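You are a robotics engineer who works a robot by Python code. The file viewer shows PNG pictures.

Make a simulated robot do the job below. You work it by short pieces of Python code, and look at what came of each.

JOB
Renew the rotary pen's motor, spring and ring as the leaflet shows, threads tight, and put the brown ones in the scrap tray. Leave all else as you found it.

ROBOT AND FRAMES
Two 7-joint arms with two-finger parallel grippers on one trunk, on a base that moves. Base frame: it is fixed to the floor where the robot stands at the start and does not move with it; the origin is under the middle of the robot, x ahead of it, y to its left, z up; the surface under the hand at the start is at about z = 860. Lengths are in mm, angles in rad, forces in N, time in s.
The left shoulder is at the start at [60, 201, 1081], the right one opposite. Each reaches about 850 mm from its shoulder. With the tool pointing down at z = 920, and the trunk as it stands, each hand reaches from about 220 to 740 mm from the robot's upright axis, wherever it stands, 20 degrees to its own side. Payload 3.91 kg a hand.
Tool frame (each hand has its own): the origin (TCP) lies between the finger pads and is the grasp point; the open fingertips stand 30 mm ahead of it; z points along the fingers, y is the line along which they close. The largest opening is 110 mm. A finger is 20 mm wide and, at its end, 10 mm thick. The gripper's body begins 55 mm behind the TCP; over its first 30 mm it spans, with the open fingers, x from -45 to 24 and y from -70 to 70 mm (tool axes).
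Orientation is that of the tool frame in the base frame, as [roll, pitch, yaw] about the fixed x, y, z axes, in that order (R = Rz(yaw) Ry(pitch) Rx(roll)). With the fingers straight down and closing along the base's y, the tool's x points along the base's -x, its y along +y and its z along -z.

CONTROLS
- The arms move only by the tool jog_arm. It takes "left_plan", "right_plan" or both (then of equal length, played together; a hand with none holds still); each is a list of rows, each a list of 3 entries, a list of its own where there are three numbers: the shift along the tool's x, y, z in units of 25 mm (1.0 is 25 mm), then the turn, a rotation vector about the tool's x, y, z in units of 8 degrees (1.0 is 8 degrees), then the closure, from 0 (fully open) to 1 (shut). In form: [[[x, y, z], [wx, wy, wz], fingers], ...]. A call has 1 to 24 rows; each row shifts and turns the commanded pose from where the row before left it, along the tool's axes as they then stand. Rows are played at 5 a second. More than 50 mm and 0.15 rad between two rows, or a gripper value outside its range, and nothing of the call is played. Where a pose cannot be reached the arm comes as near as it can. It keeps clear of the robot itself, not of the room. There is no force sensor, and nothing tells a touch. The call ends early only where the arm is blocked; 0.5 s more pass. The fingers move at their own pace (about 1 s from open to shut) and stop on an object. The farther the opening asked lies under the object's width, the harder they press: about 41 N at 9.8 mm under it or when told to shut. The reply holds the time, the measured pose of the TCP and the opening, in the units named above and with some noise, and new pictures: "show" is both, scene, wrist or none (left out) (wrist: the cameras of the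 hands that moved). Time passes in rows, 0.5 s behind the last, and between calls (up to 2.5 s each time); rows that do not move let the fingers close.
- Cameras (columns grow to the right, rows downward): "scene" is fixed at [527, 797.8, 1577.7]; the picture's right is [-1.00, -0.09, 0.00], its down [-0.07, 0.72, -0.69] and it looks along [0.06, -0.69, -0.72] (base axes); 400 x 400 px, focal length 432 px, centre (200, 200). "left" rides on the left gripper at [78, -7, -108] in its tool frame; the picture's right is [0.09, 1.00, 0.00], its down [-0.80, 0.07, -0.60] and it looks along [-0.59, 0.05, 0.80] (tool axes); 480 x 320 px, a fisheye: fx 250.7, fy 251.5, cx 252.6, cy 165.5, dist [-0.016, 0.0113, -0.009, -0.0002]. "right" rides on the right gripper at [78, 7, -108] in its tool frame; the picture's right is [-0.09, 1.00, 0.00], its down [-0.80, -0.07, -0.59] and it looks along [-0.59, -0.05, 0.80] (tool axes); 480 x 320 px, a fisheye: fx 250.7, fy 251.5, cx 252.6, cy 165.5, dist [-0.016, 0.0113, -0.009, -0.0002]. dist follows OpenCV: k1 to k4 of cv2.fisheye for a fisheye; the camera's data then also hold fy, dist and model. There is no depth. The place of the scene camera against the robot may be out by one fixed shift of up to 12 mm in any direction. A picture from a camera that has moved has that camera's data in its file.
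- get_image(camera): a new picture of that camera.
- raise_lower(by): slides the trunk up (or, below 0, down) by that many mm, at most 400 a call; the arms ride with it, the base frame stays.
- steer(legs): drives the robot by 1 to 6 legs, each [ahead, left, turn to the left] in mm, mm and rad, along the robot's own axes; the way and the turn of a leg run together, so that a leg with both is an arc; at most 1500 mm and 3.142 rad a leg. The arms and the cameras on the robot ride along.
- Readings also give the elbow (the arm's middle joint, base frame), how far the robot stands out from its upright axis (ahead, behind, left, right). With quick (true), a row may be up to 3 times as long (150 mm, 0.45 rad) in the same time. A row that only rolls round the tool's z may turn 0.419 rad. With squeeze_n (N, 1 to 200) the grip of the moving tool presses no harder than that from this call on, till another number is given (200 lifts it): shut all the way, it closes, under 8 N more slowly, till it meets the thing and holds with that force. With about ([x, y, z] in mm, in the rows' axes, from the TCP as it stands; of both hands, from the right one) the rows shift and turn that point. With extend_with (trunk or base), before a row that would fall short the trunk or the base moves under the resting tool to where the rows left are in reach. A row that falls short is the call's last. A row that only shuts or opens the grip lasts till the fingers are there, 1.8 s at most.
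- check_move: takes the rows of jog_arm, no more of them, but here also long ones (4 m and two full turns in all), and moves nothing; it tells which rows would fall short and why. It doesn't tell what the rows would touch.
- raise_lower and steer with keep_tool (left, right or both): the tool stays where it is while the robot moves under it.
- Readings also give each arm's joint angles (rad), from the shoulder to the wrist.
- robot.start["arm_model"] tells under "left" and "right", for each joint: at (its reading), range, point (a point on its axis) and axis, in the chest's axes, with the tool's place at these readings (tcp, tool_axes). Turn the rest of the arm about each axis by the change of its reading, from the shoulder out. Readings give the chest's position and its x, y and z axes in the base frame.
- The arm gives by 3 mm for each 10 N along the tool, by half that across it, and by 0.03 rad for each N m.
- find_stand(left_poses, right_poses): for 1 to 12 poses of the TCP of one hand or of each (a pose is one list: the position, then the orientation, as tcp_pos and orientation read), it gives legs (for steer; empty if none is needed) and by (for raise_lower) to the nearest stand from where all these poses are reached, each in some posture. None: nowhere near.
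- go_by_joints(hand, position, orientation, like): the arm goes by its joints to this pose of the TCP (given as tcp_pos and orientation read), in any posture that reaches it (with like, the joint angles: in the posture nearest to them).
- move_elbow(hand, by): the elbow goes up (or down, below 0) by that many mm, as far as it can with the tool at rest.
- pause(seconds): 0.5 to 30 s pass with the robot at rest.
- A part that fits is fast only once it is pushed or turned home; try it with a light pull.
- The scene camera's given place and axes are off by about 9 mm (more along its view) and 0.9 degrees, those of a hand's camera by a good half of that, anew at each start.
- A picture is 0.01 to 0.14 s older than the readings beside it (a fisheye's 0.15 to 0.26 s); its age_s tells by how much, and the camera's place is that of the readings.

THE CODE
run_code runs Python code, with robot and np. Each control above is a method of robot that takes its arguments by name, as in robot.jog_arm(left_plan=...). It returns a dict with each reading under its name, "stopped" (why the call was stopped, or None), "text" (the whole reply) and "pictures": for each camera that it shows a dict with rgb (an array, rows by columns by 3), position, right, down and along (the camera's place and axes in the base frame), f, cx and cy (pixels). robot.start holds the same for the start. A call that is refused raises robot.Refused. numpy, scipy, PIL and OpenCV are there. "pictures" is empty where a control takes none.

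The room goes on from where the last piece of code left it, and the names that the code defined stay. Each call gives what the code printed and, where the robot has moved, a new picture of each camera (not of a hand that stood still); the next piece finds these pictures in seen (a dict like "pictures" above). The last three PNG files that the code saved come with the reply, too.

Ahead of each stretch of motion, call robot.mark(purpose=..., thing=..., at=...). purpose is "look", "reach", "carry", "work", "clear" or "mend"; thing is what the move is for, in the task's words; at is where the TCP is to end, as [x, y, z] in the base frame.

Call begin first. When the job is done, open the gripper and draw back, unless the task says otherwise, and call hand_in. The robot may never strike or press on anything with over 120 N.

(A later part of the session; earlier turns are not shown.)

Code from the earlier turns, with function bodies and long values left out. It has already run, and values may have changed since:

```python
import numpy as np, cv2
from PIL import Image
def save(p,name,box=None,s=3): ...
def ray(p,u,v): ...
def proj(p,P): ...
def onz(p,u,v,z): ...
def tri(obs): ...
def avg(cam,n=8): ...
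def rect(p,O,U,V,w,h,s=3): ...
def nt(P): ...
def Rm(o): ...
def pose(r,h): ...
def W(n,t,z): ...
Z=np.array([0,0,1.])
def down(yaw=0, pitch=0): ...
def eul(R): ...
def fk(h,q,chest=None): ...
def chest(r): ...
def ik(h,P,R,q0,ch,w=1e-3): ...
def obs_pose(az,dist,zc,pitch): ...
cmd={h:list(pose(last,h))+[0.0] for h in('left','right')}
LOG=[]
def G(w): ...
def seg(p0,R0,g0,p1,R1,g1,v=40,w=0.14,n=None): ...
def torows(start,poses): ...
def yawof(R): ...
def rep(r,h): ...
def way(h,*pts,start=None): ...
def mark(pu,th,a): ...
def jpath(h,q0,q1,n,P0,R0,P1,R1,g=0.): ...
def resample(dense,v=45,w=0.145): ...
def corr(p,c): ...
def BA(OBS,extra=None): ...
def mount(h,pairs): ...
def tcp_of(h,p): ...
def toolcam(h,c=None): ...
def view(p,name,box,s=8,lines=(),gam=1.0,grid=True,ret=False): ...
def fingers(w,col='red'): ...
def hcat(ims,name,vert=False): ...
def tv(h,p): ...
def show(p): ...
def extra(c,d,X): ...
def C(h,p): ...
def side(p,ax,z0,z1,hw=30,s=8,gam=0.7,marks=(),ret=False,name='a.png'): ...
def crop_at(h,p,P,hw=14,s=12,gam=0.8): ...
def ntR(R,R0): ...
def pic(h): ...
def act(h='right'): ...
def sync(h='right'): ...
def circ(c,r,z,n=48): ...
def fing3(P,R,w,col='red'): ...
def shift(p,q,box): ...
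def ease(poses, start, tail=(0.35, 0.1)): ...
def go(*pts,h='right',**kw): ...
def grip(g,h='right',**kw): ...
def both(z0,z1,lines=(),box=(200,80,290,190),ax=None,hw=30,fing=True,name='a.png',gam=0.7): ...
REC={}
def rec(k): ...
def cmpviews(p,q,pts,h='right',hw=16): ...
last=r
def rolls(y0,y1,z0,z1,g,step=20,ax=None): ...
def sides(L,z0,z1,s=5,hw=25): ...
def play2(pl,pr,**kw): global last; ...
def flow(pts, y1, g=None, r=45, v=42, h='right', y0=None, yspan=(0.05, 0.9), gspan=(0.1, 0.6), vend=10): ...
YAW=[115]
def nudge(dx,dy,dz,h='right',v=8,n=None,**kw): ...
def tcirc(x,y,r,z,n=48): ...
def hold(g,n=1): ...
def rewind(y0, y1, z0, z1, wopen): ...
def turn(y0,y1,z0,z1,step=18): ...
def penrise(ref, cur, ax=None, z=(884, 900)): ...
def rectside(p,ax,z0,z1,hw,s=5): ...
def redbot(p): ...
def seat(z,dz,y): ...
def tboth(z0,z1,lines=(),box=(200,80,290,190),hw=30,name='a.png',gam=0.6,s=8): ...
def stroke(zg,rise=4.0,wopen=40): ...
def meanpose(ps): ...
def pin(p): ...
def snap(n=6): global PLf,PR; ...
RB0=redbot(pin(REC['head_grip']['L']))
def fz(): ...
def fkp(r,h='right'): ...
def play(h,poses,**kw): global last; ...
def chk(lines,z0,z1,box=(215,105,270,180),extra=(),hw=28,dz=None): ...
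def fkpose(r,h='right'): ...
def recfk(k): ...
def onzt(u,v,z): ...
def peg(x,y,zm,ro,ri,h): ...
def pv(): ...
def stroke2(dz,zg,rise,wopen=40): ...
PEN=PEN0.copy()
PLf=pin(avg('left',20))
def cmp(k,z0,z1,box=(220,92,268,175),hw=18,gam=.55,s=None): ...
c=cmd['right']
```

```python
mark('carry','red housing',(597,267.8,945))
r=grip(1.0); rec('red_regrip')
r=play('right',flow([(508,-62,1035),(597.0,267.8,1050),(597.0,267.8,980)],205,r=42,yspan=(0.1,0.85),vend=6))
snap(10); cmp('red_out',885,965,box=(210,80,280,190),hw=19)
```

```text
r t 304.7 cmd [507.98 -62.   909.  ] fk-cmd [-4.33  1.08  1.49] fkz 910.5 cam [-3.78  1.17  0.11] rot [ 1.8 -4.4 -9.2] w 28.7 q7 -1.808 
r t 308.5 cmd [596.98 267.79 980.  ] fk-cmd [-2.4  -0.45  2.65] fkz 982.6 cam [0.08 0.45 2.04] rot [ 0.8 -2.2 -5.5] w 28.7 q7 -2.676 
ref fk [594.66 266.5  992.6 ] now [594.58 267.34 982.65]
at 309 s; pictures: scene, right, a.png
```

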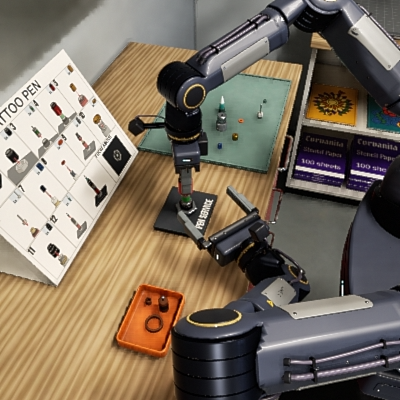

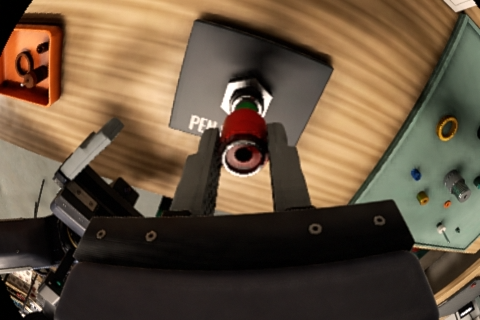

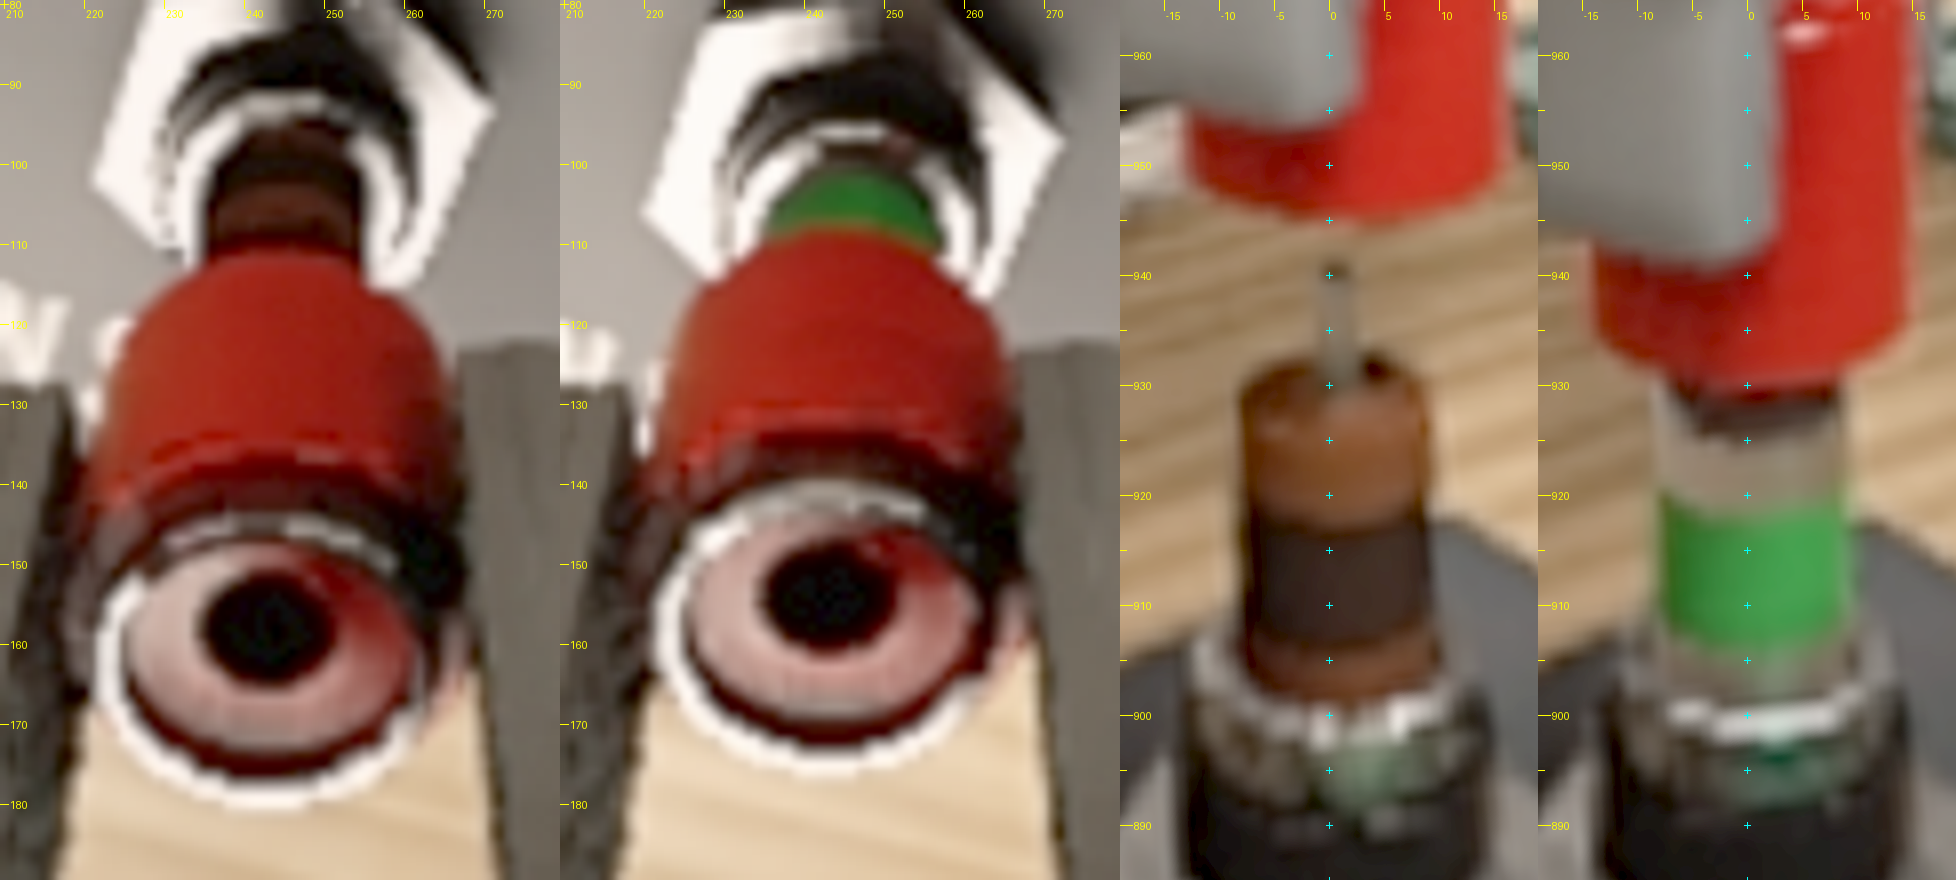

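```python
r=nudge(0,0.4,-25,v=7); snap(10); cmp('red_free',878,945,box=(210,95,280,190),hw=19,gam=.45)
```

```text
r t 309.8 cmd [597.13 267.42 955.  ] fk-cmd [-1.93 -0.16  1.59] fkz 956.6 cam [-0.2  -0.61  0.29] rot [-0.8 -2.9 -6.4] w 28.7 q7 -2.66 
ref fk [594.84 267.09 948.08] now [595.2  267.26 956.59]
at 310 s; pictures: scene, right
```

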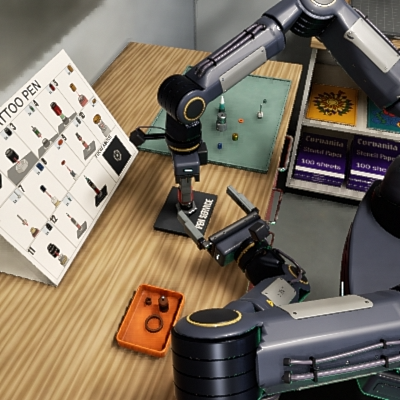

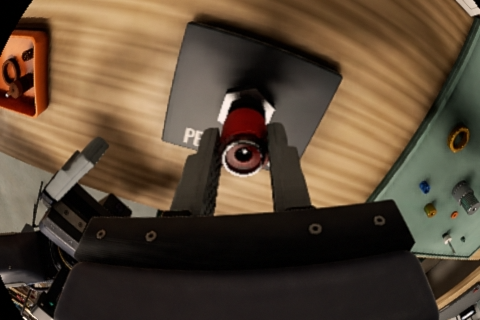

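```python
_h=hcat
def hcat(ims,name,vert=False):
    _h(ims,name,vert); im=Image.open(name)
    if max(im.size)>1900: k=1900/max(im.size); im.resize((int(im.width*k),int(im.height*k)),Image.LANCZOS).save(name)
cmp('red_free',878,945,box=(210,95,280,190),hw=19,gam=.45)
```

```text
ref fk [594.84 267.09 948.08] now [595.2  267.26 956.59]
at 310 s; pictures: a.png
```

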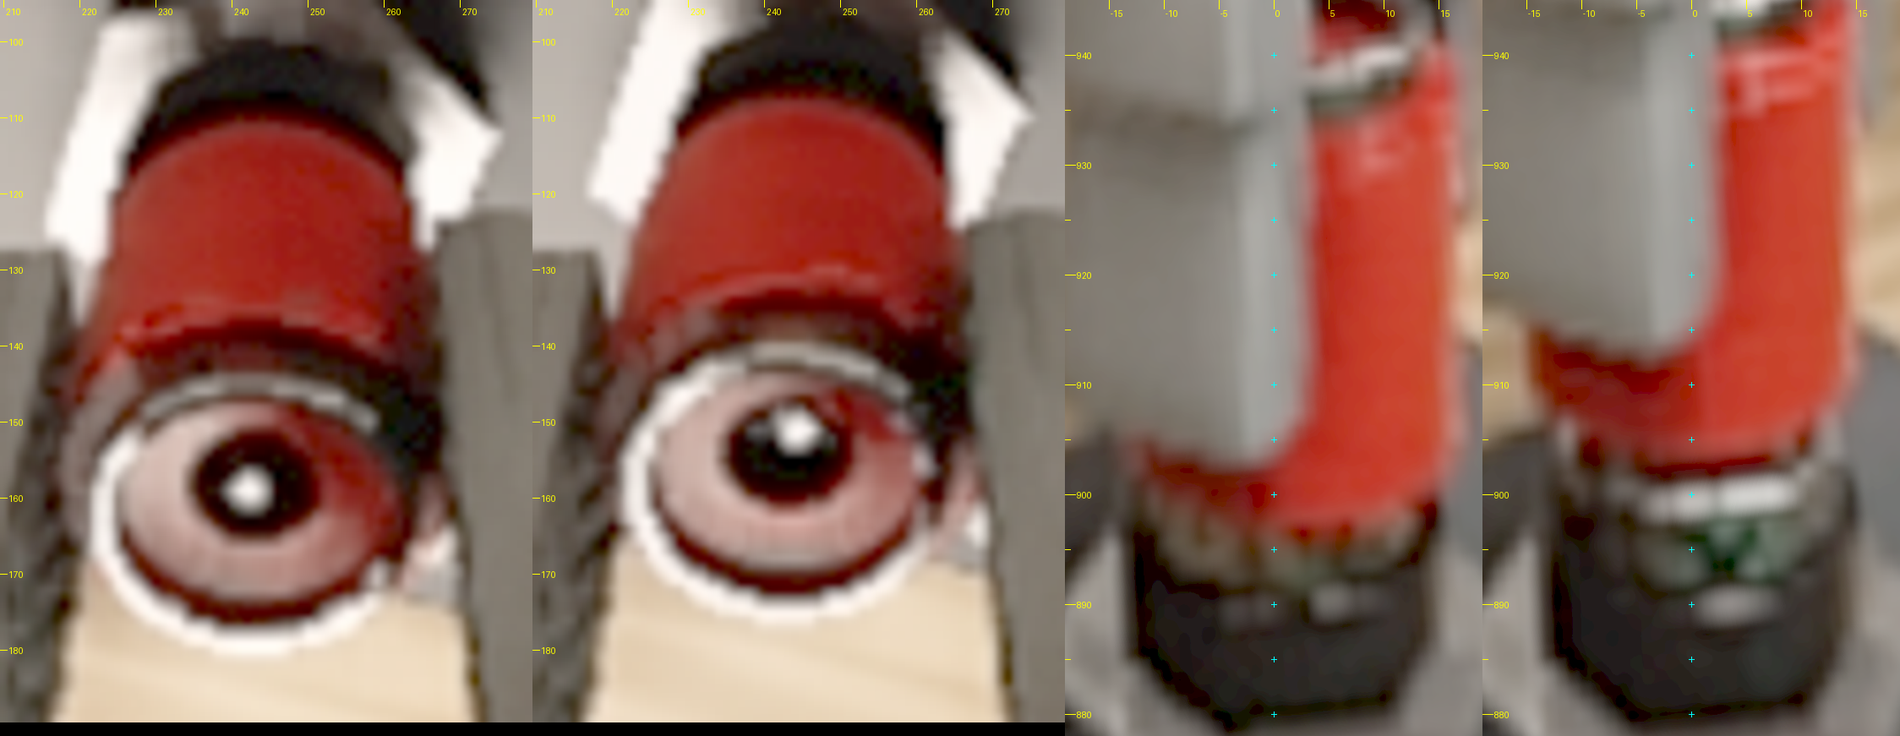

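```python
import inspect
print(nt(cmd['right'][0]), cmd['right'][2], YAW)
print(list(REC.keys()))
```

```text
[597.13 267.42 955.  ] 1.0 [205]
['cart_grip', 'cart_out', 'cart_park', 'cart_rel', 'grip_grip', 'grip_free', 'grip_out', 'grip_park', 'grip_rel', 'ring_grip', 'ring_out', 'oldring_rel', 'head_grip', 'head_free', 'head_mid', 'head_out', 'head_park', 'head_rel', 'wash_grip', 'wash_mid', 'wash_out', 'wash_park', 'wash_rel', 'spr_grip', 'spr_mid', 'spr_out', 'oldspr_rel', 'plu_grip', 'plu_mid', 'plu_out', 'plu_look', 'plu_park', 'plu_rel', 'cam_grip', 'cam_mid', 'cam_out', 'cam_look', 'cam_park', 'cam_rel', 'red_grip', 'red_free', 'red_out', 'red_park', 'red_rel', 'mot_grip', 'mot_mid', 'mot_out', 'oldmot_park', 'oldmot_rel', 'nm_grip', 'nm_rel', 'red_regrip']
at 310 s; pictures: none, as the robot has not moved
```

```python
snap(8)
print(PEN, nt(REC['red_free']['cmd'][0]) if isinstance(REC['red_free']['cmd'],(list,tuple)) else REC['red_free']['cmd'])
for k in ['red_grip','red_free','red_out','red_park','red_regrip']:
    print(k, nt(recfk(k)[0]))
cmp('red_free',880,950,box=(205,85,285,185),hw=26)
Image.fromarray(PLf['rgb'].astype(np.uint8)).resize((1440,960),Image.BICUBIC).save('b.png')
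Image.fromarray(PR['rgb'].astype(np.uint8)).resize((1440,960),Image.BICUBIC).save('c.png')
```

```text
[596.57 267.57] [597.14 267.91 946.7 ]
red_grip [594.98 267.24 941.67]
red_free [594.84 267.09 948.08]
red_out [594.66 266.5  992.6 ]
red_park [504.02 -61.61 909.96]
red_regrip [503.66 -60.92 910.49]
ref fk [594.84 267.09 948.08] now [595.2  267.26 956.59]
at 310 s; pictures: a.png, b.png, c.png
```

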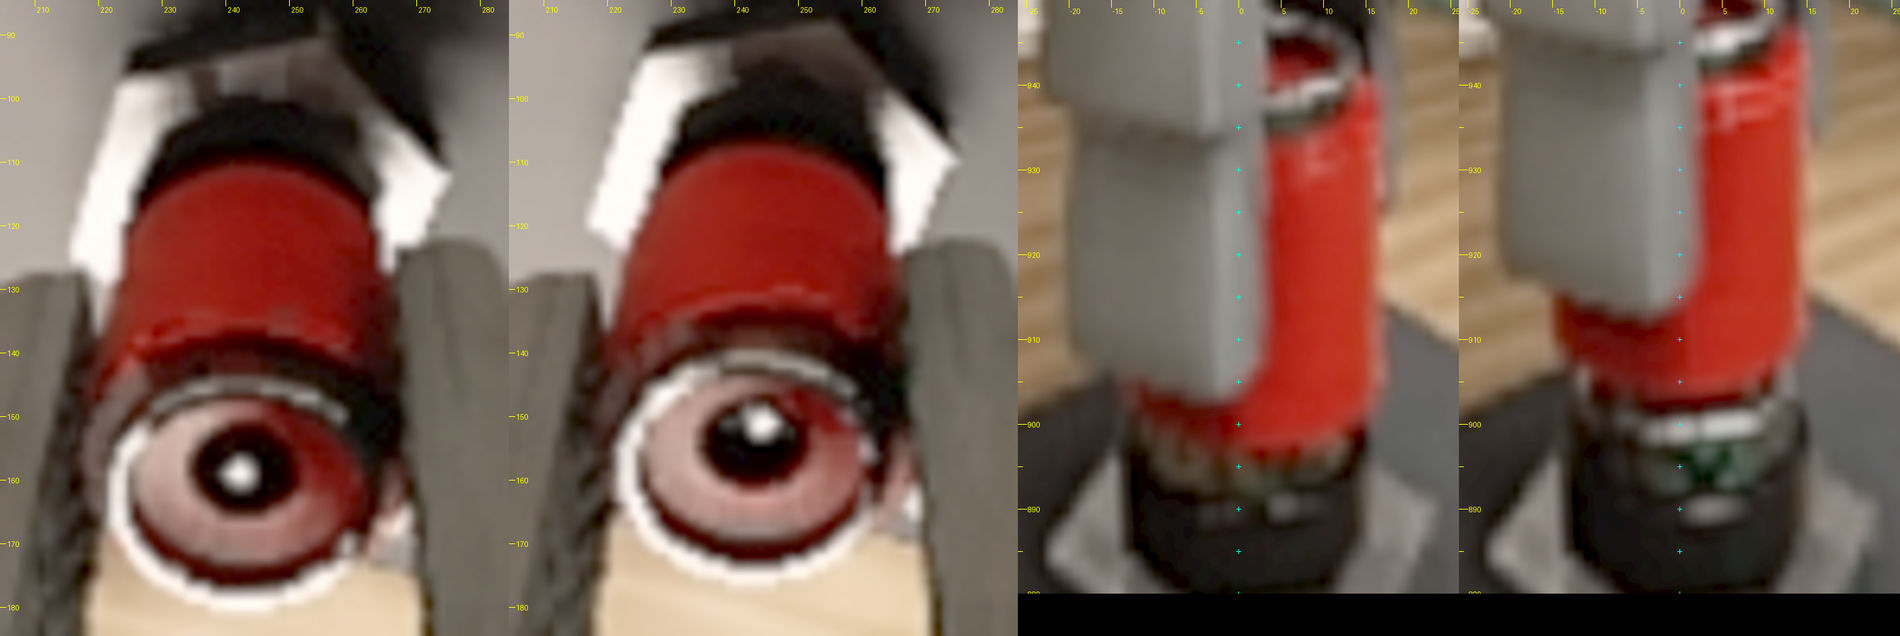

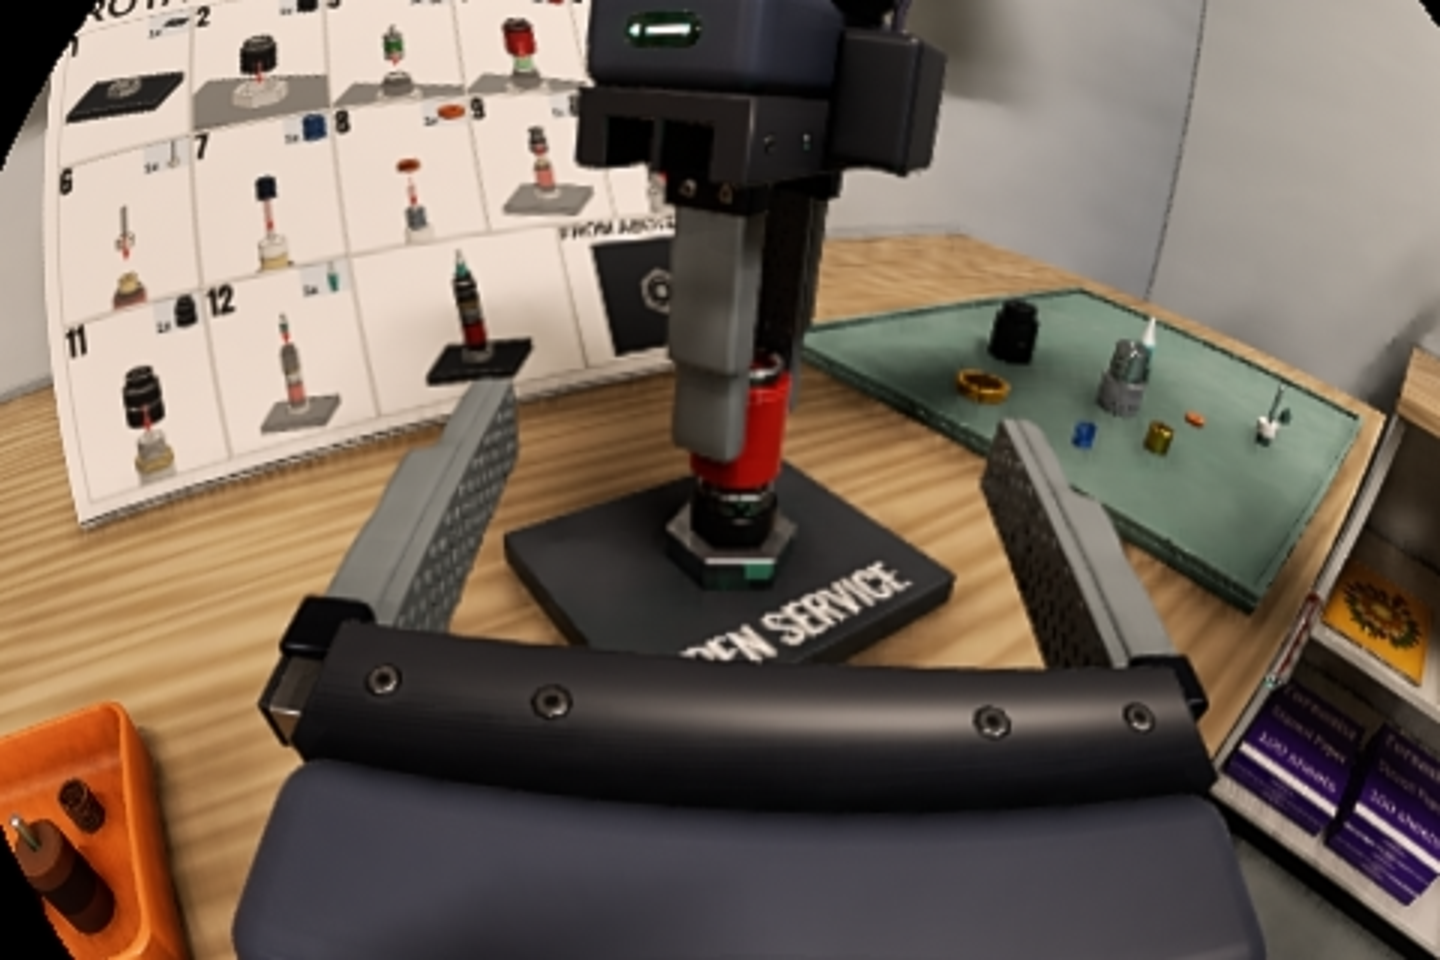

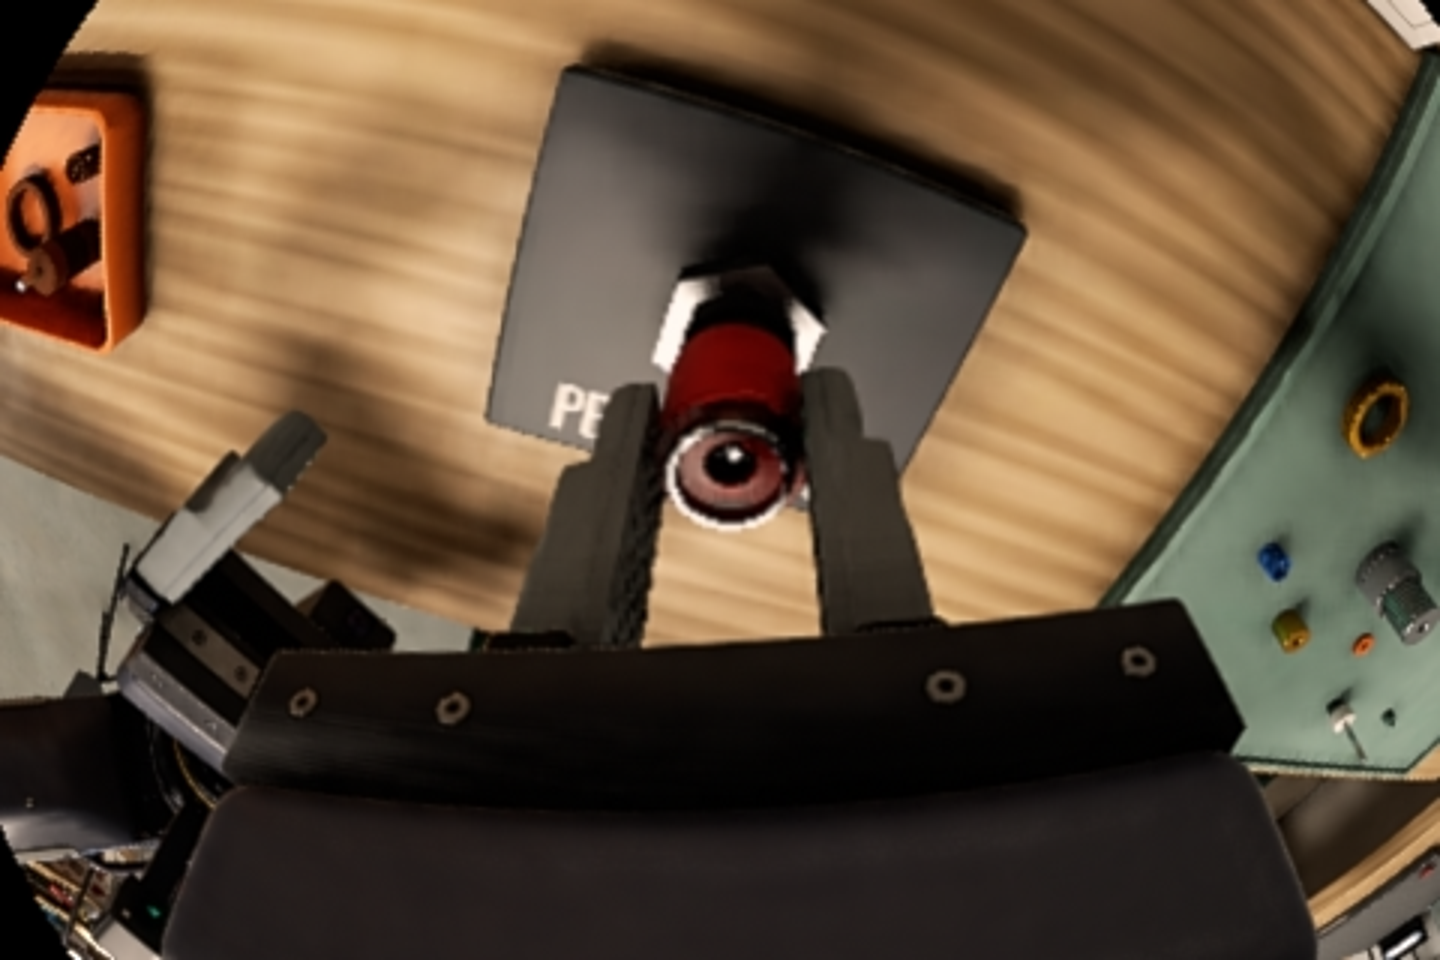

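```python
mark('carry','red housing',(597.5,267,944))
nudge(-0.7,0.7,-2.0,n=2)
nudge(0,0,-9,v=3)
snap(6); cmp('red_free',880,950,box=(205,85,285,185),hw=26)
```

```text
r t 310.8 cmd [596.77 266.48 953.  ] fk-cmd [-2.42  0.06  2.74] fkz 955.7 cam [-0.34  1.02  0.65] rot [-0.3 -4.5 -5.8] w 28.7 q7 -2.658 
r t 312.0 cmd [596.75 266.47 944.  ] fk-cmd [-1.44 -0.3   4.96] fkz 949.0 cam [0.16 0.99 3.41] rot [ 0.2 -5.1 -6.6] w 28.7 q7 -2.656 
ref fk [594.84 267.09 948.08] now [595.31 266.17 948.96]
at 312 s; pictures: scene, right, a.png
```

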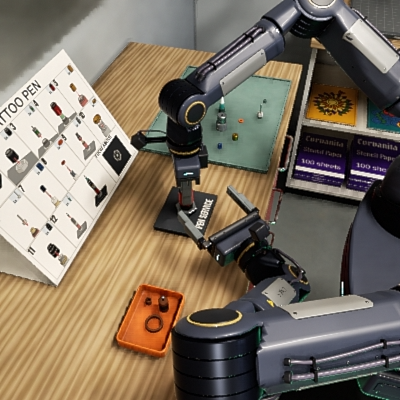

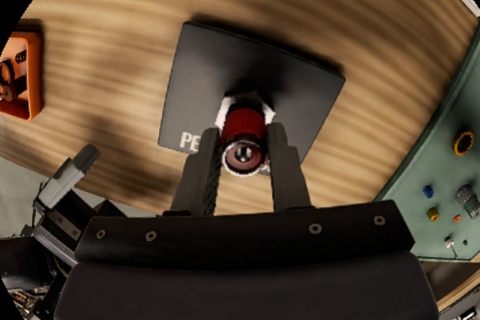

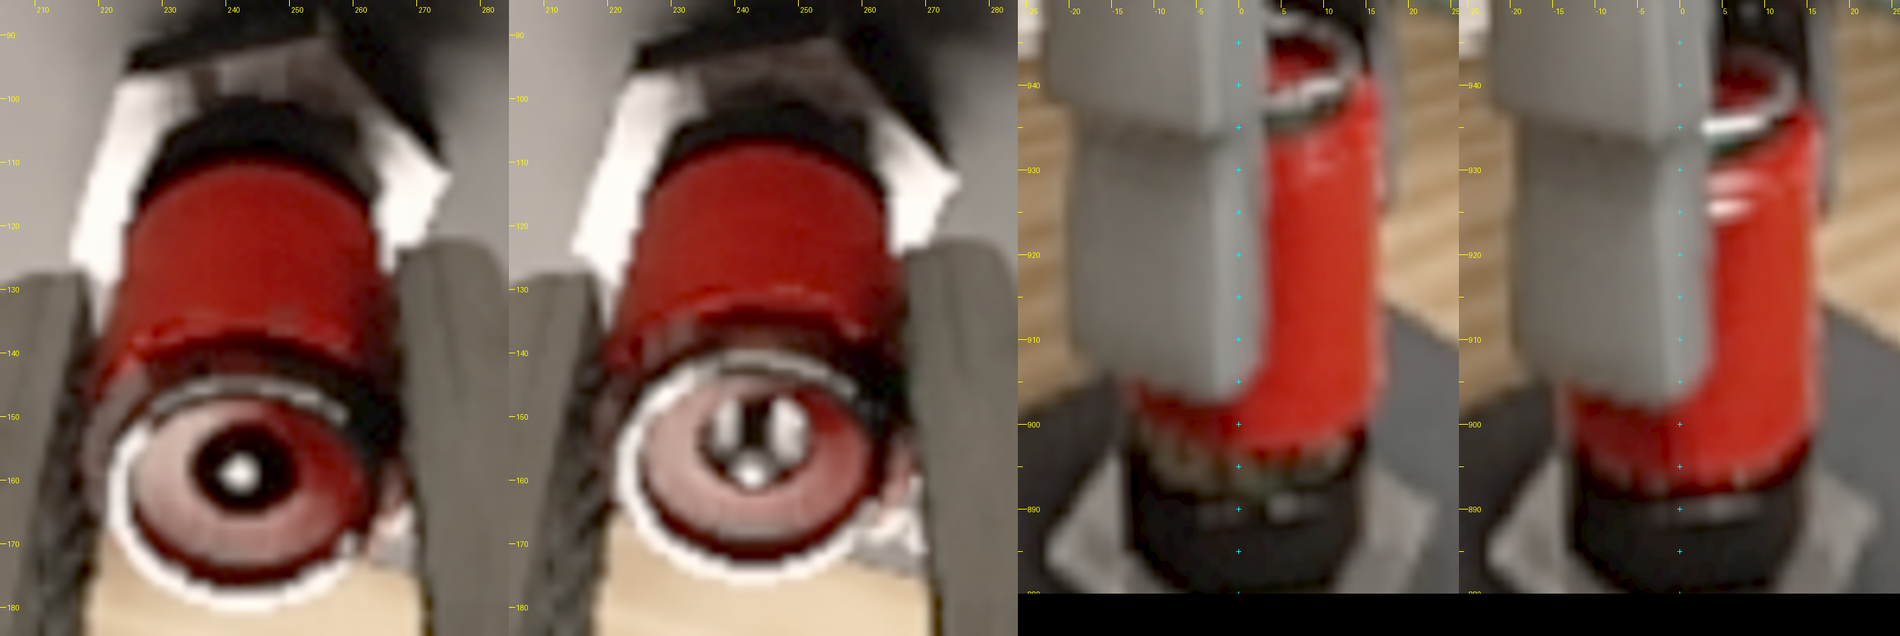

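```python
print('redbot',redbot(PLf)-RB0)
for h,c,r in LOG:
    if h=='right' and abs(nt(c[0])[0]-596.6)<2 and 936<nt(c[0])[2]<948 and r['right_grip_width']>25 and r['right_grip_width']<32:
        print(r['time'],nt(c[0]),fkp(r,'right'),r['right_grip_width'],r['right_joint angles'][6])
PEN=np.array([596.65,266.9])
mark('work','red housing',(*PEN,943.3))
play('right',turn(205,-150,944,943.3,step=18))
snap(6); print('redbot',redbot(PLf)-RB0); cmp('red_grip',880,950,box=(205,85,285,185),hw=26)
```

```text
redbot 3.6149682611227263
231.7 [597.15 267.91 940.  ] [594.98 267.24 941.67] 29.3 2.857
236.4 [597.14 267.91 941.5 ] [594.66 266.94 943.31] 29.3 -2.646
241.6 [597.14 267.91 940.7 ] [595.84 266.86 943.64] 29.3 2.831
245.6 [597.14 267.91 941.5 ] [595.22 267.1  944.22] 29.4 -2.651
250.7 [597.14 267.91 941.4 ] [595.31 266.91 942.26] 29.0 2.824
254.8 [597.14 267.91 942.2 ] [594.93 266.87 944.59] 29.0 -2.648
260.0 [597.14 267.91 942.2 ] [595.01 267.34 943.7 ] 28.9 2.829
264.1 [597.14 267.91 946.7 ] [594.84 267.09 948.08] 28.7 -2.651
275.7 [596.28 267.39 941.  ] [594.88 265.94 942.96] 31.7 0.539
312.0 [596.75 266.47 944.  ] [595.31 266.17 948.96] 28.7 -2.656
r t 316.7 cmd [596.63 266.89 943.3 ] fk-cmd [-1.21  0.22  4.33] fkz 947.6 cam [-1.02  0.18  3.09] rot [ 5.7 -5.  -8.2] w 28.7 q7 2.82 
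redbot 2.648336774110817
ref fk [594.98 267.24 941.67] now [595.42 267.12 947.63]
at 317 s; pictures: scene, right, a.png
```

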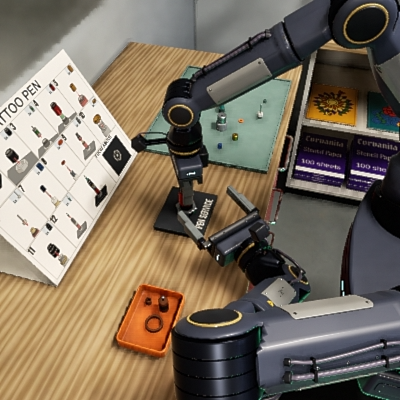

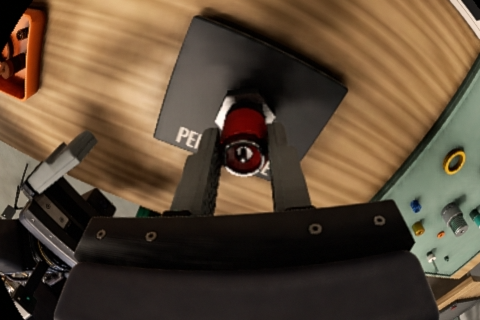

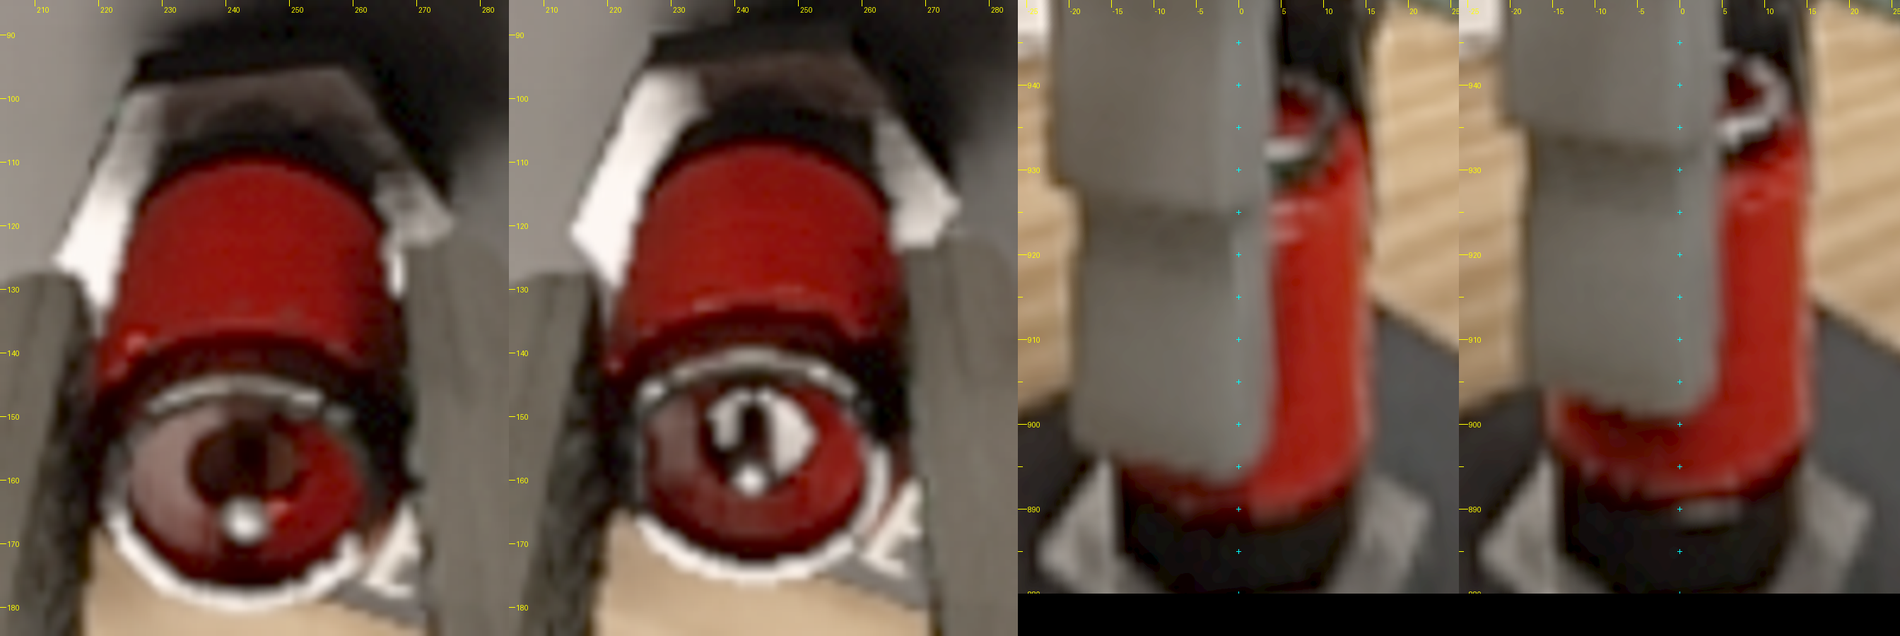

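```python
PEN=np.array([596.8,267.3])
mark('work','red housing',(*PEN,940.5))
play('right',rewind(-150,205,943.3,943,40)+turn(205,-150,943,941.6,step=20))
snap(6); print('redbot',redbot(PLf)-RB0)
play('right',rewind(-150,205,941.6,942.6,40)+turn(205,-150,942.6,941.2,step=20))
snap(6); print('redbot',redbot(PLf)-RB0); cmp('red_grip',880,950,box=(205,85,285,185),hw=26)
```

```text
r t 323.2 cmd [596.78 267.29 942.53] fk-cmd [-2.29 -0.36  1.95] fkz 944.5 cam [ 0.27 -0.63  1.68] rot [-5.3 -0.9 -9.5] w 29.0 q7 -0.74 
r t 326.3 cmd [596.78 267.29 941.6 ] fk-cmd [-1.5   0.21  3.05] fkz 944.6 cam [-0.75  0.05  2.35] rot [ 1.9 -4.  -6.4] w 28.9 q7 2.82 
redbot 1.6819690486415766
r t 332.8 cmd [596.78 267.29 942.13] fk-cmd [-1.82 -1.1   3.23] fkz 945.4 cam [-0.37 -1.47  2.15] rot [ -0.1  -0.9 -10.3] w 29.3 q7 -0.737 
r t 335.9 cmd [596.78 267.29 941.2 ] fk-cmd [-2.11  0.08  2.7 ] fkz 943.9 cam [0.4  0.47 2.92] rot [ 0.  -3.1 -7.6] w 29.3 q7 2.836 
redbot 0.04699753224849701
ref fk [594.98 267.24 941.67] now [594.67 267.37 943.9 ]
at 336 s; pictures: scene, a.png
```

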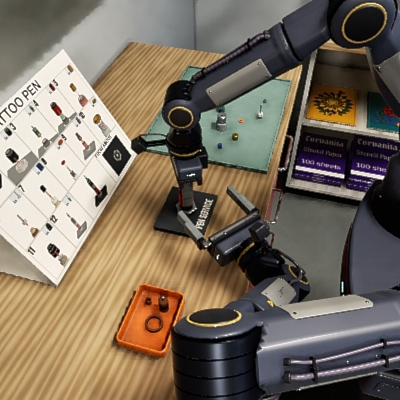

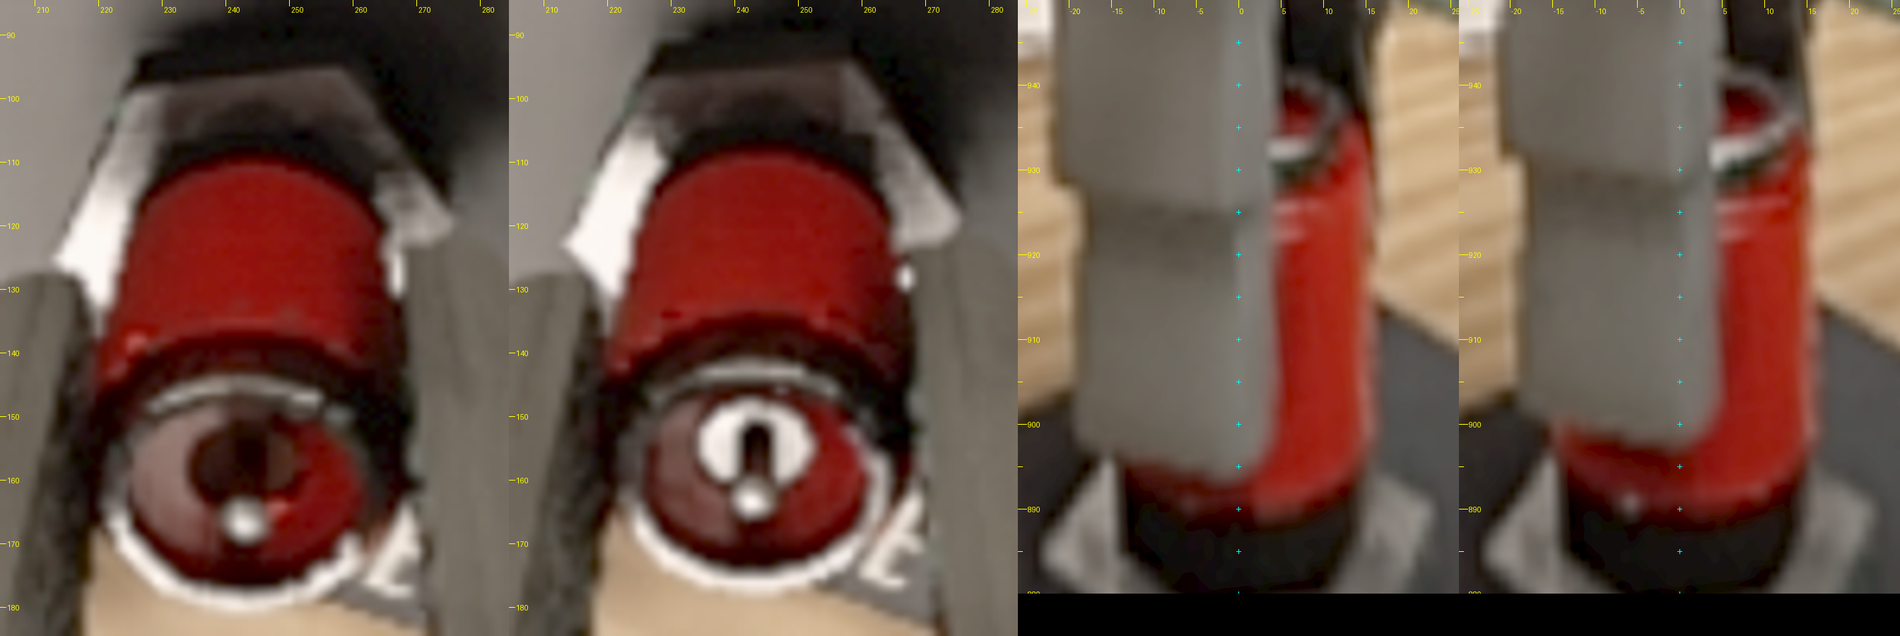

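```python
mark('work','red housing',(*PEN,941))
play('right',rewind(-150,60,941.2,942,40))
def yawerr(r=None):
    r=r or last
    print('  orient',r['right_orientation'] if 'right_orientation' in r else [k for k in r if 'orient' in k], 'q',r['right_joint angles'])
yawerr()
play('right',turn(60,-120,942,941.2,step=15)); yawerr()
snap(6); print('redbot',redbot(PLf)-RB0); cmp('red_grip',880,950,box=(205,85,285,185),hw=26)
print(last['text'])
```

```text
r t 340.0 cmd [596.78 267.29 942.  ] fk-cmd [-1.74 -0.29  1.98] fkz 944.0 cam [ 0.23 -0.31  1.13] rot [ 5.  -5.4 -5.1] w 29.3 q7 -0.321 
  orient [-3.14, 0.006, -2.27] q [-0.176, 0.874, 0.258, 1.44, -0.609, 1.058, -0.321]
r t 343.1 cmd [596.78 267.29 941.2 ] fk-cmd [-2.52 -0.6   0.87] fkz 942.1 cam [0.42 0.13 0.28] rot [ 0.8 -2.9  0. ] w 29.4 q7 2.382 
  orient [3.139, -0.002, 0.876] q [-0.628, 0.915, -0.468, 1.442, 0.04, 0.948, 2.382]
redbot 0.9474922195076942
ref fk [594.98 267.24 941.67] now [594.26 266.69 942.07]
time: 343.1
left_tcp_pos: [567.8, 232.4, 954.9]
left_orientation: [0.038, -1.468, 2.27]
left_grip_width: 109.9
left_joint angles: [0.447, 1.265, 0.483, 2.26, 2.368, 1.328, -0.834]
left_elbow: [527.1, 603.3, 1129.2]
right_tcp_pos: [634.1, 163.3, 943.2]
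right_orientation: [3.139, -0.002, 0.876]
right_grip_width: 29.4
right_joint angles: [-0.628, 0.915, -0.468, 1.442, 0.04, 0.948, 2.382]
right_elbow: [377.9, 132.0, 1328.3]
right joints allow a turn about the tool's z of: [1.222, -6.109]
trunk travel left (down, up): [-525.0, 65.0]
robot x, y, heading: [122.6, 300.2, -0.168]
stands out: [593.0, 287.0, 446.0, 297.0]
chest position: [127.1, 300.4, 1081.1]
chest axes: [[0.9863, -0.1649, -0.0023], [0.1649, 0.9863, -0.0005], [0.0024, 0.0001, 1.0]]
at 343 s; pictures: scene, right, a.png
```

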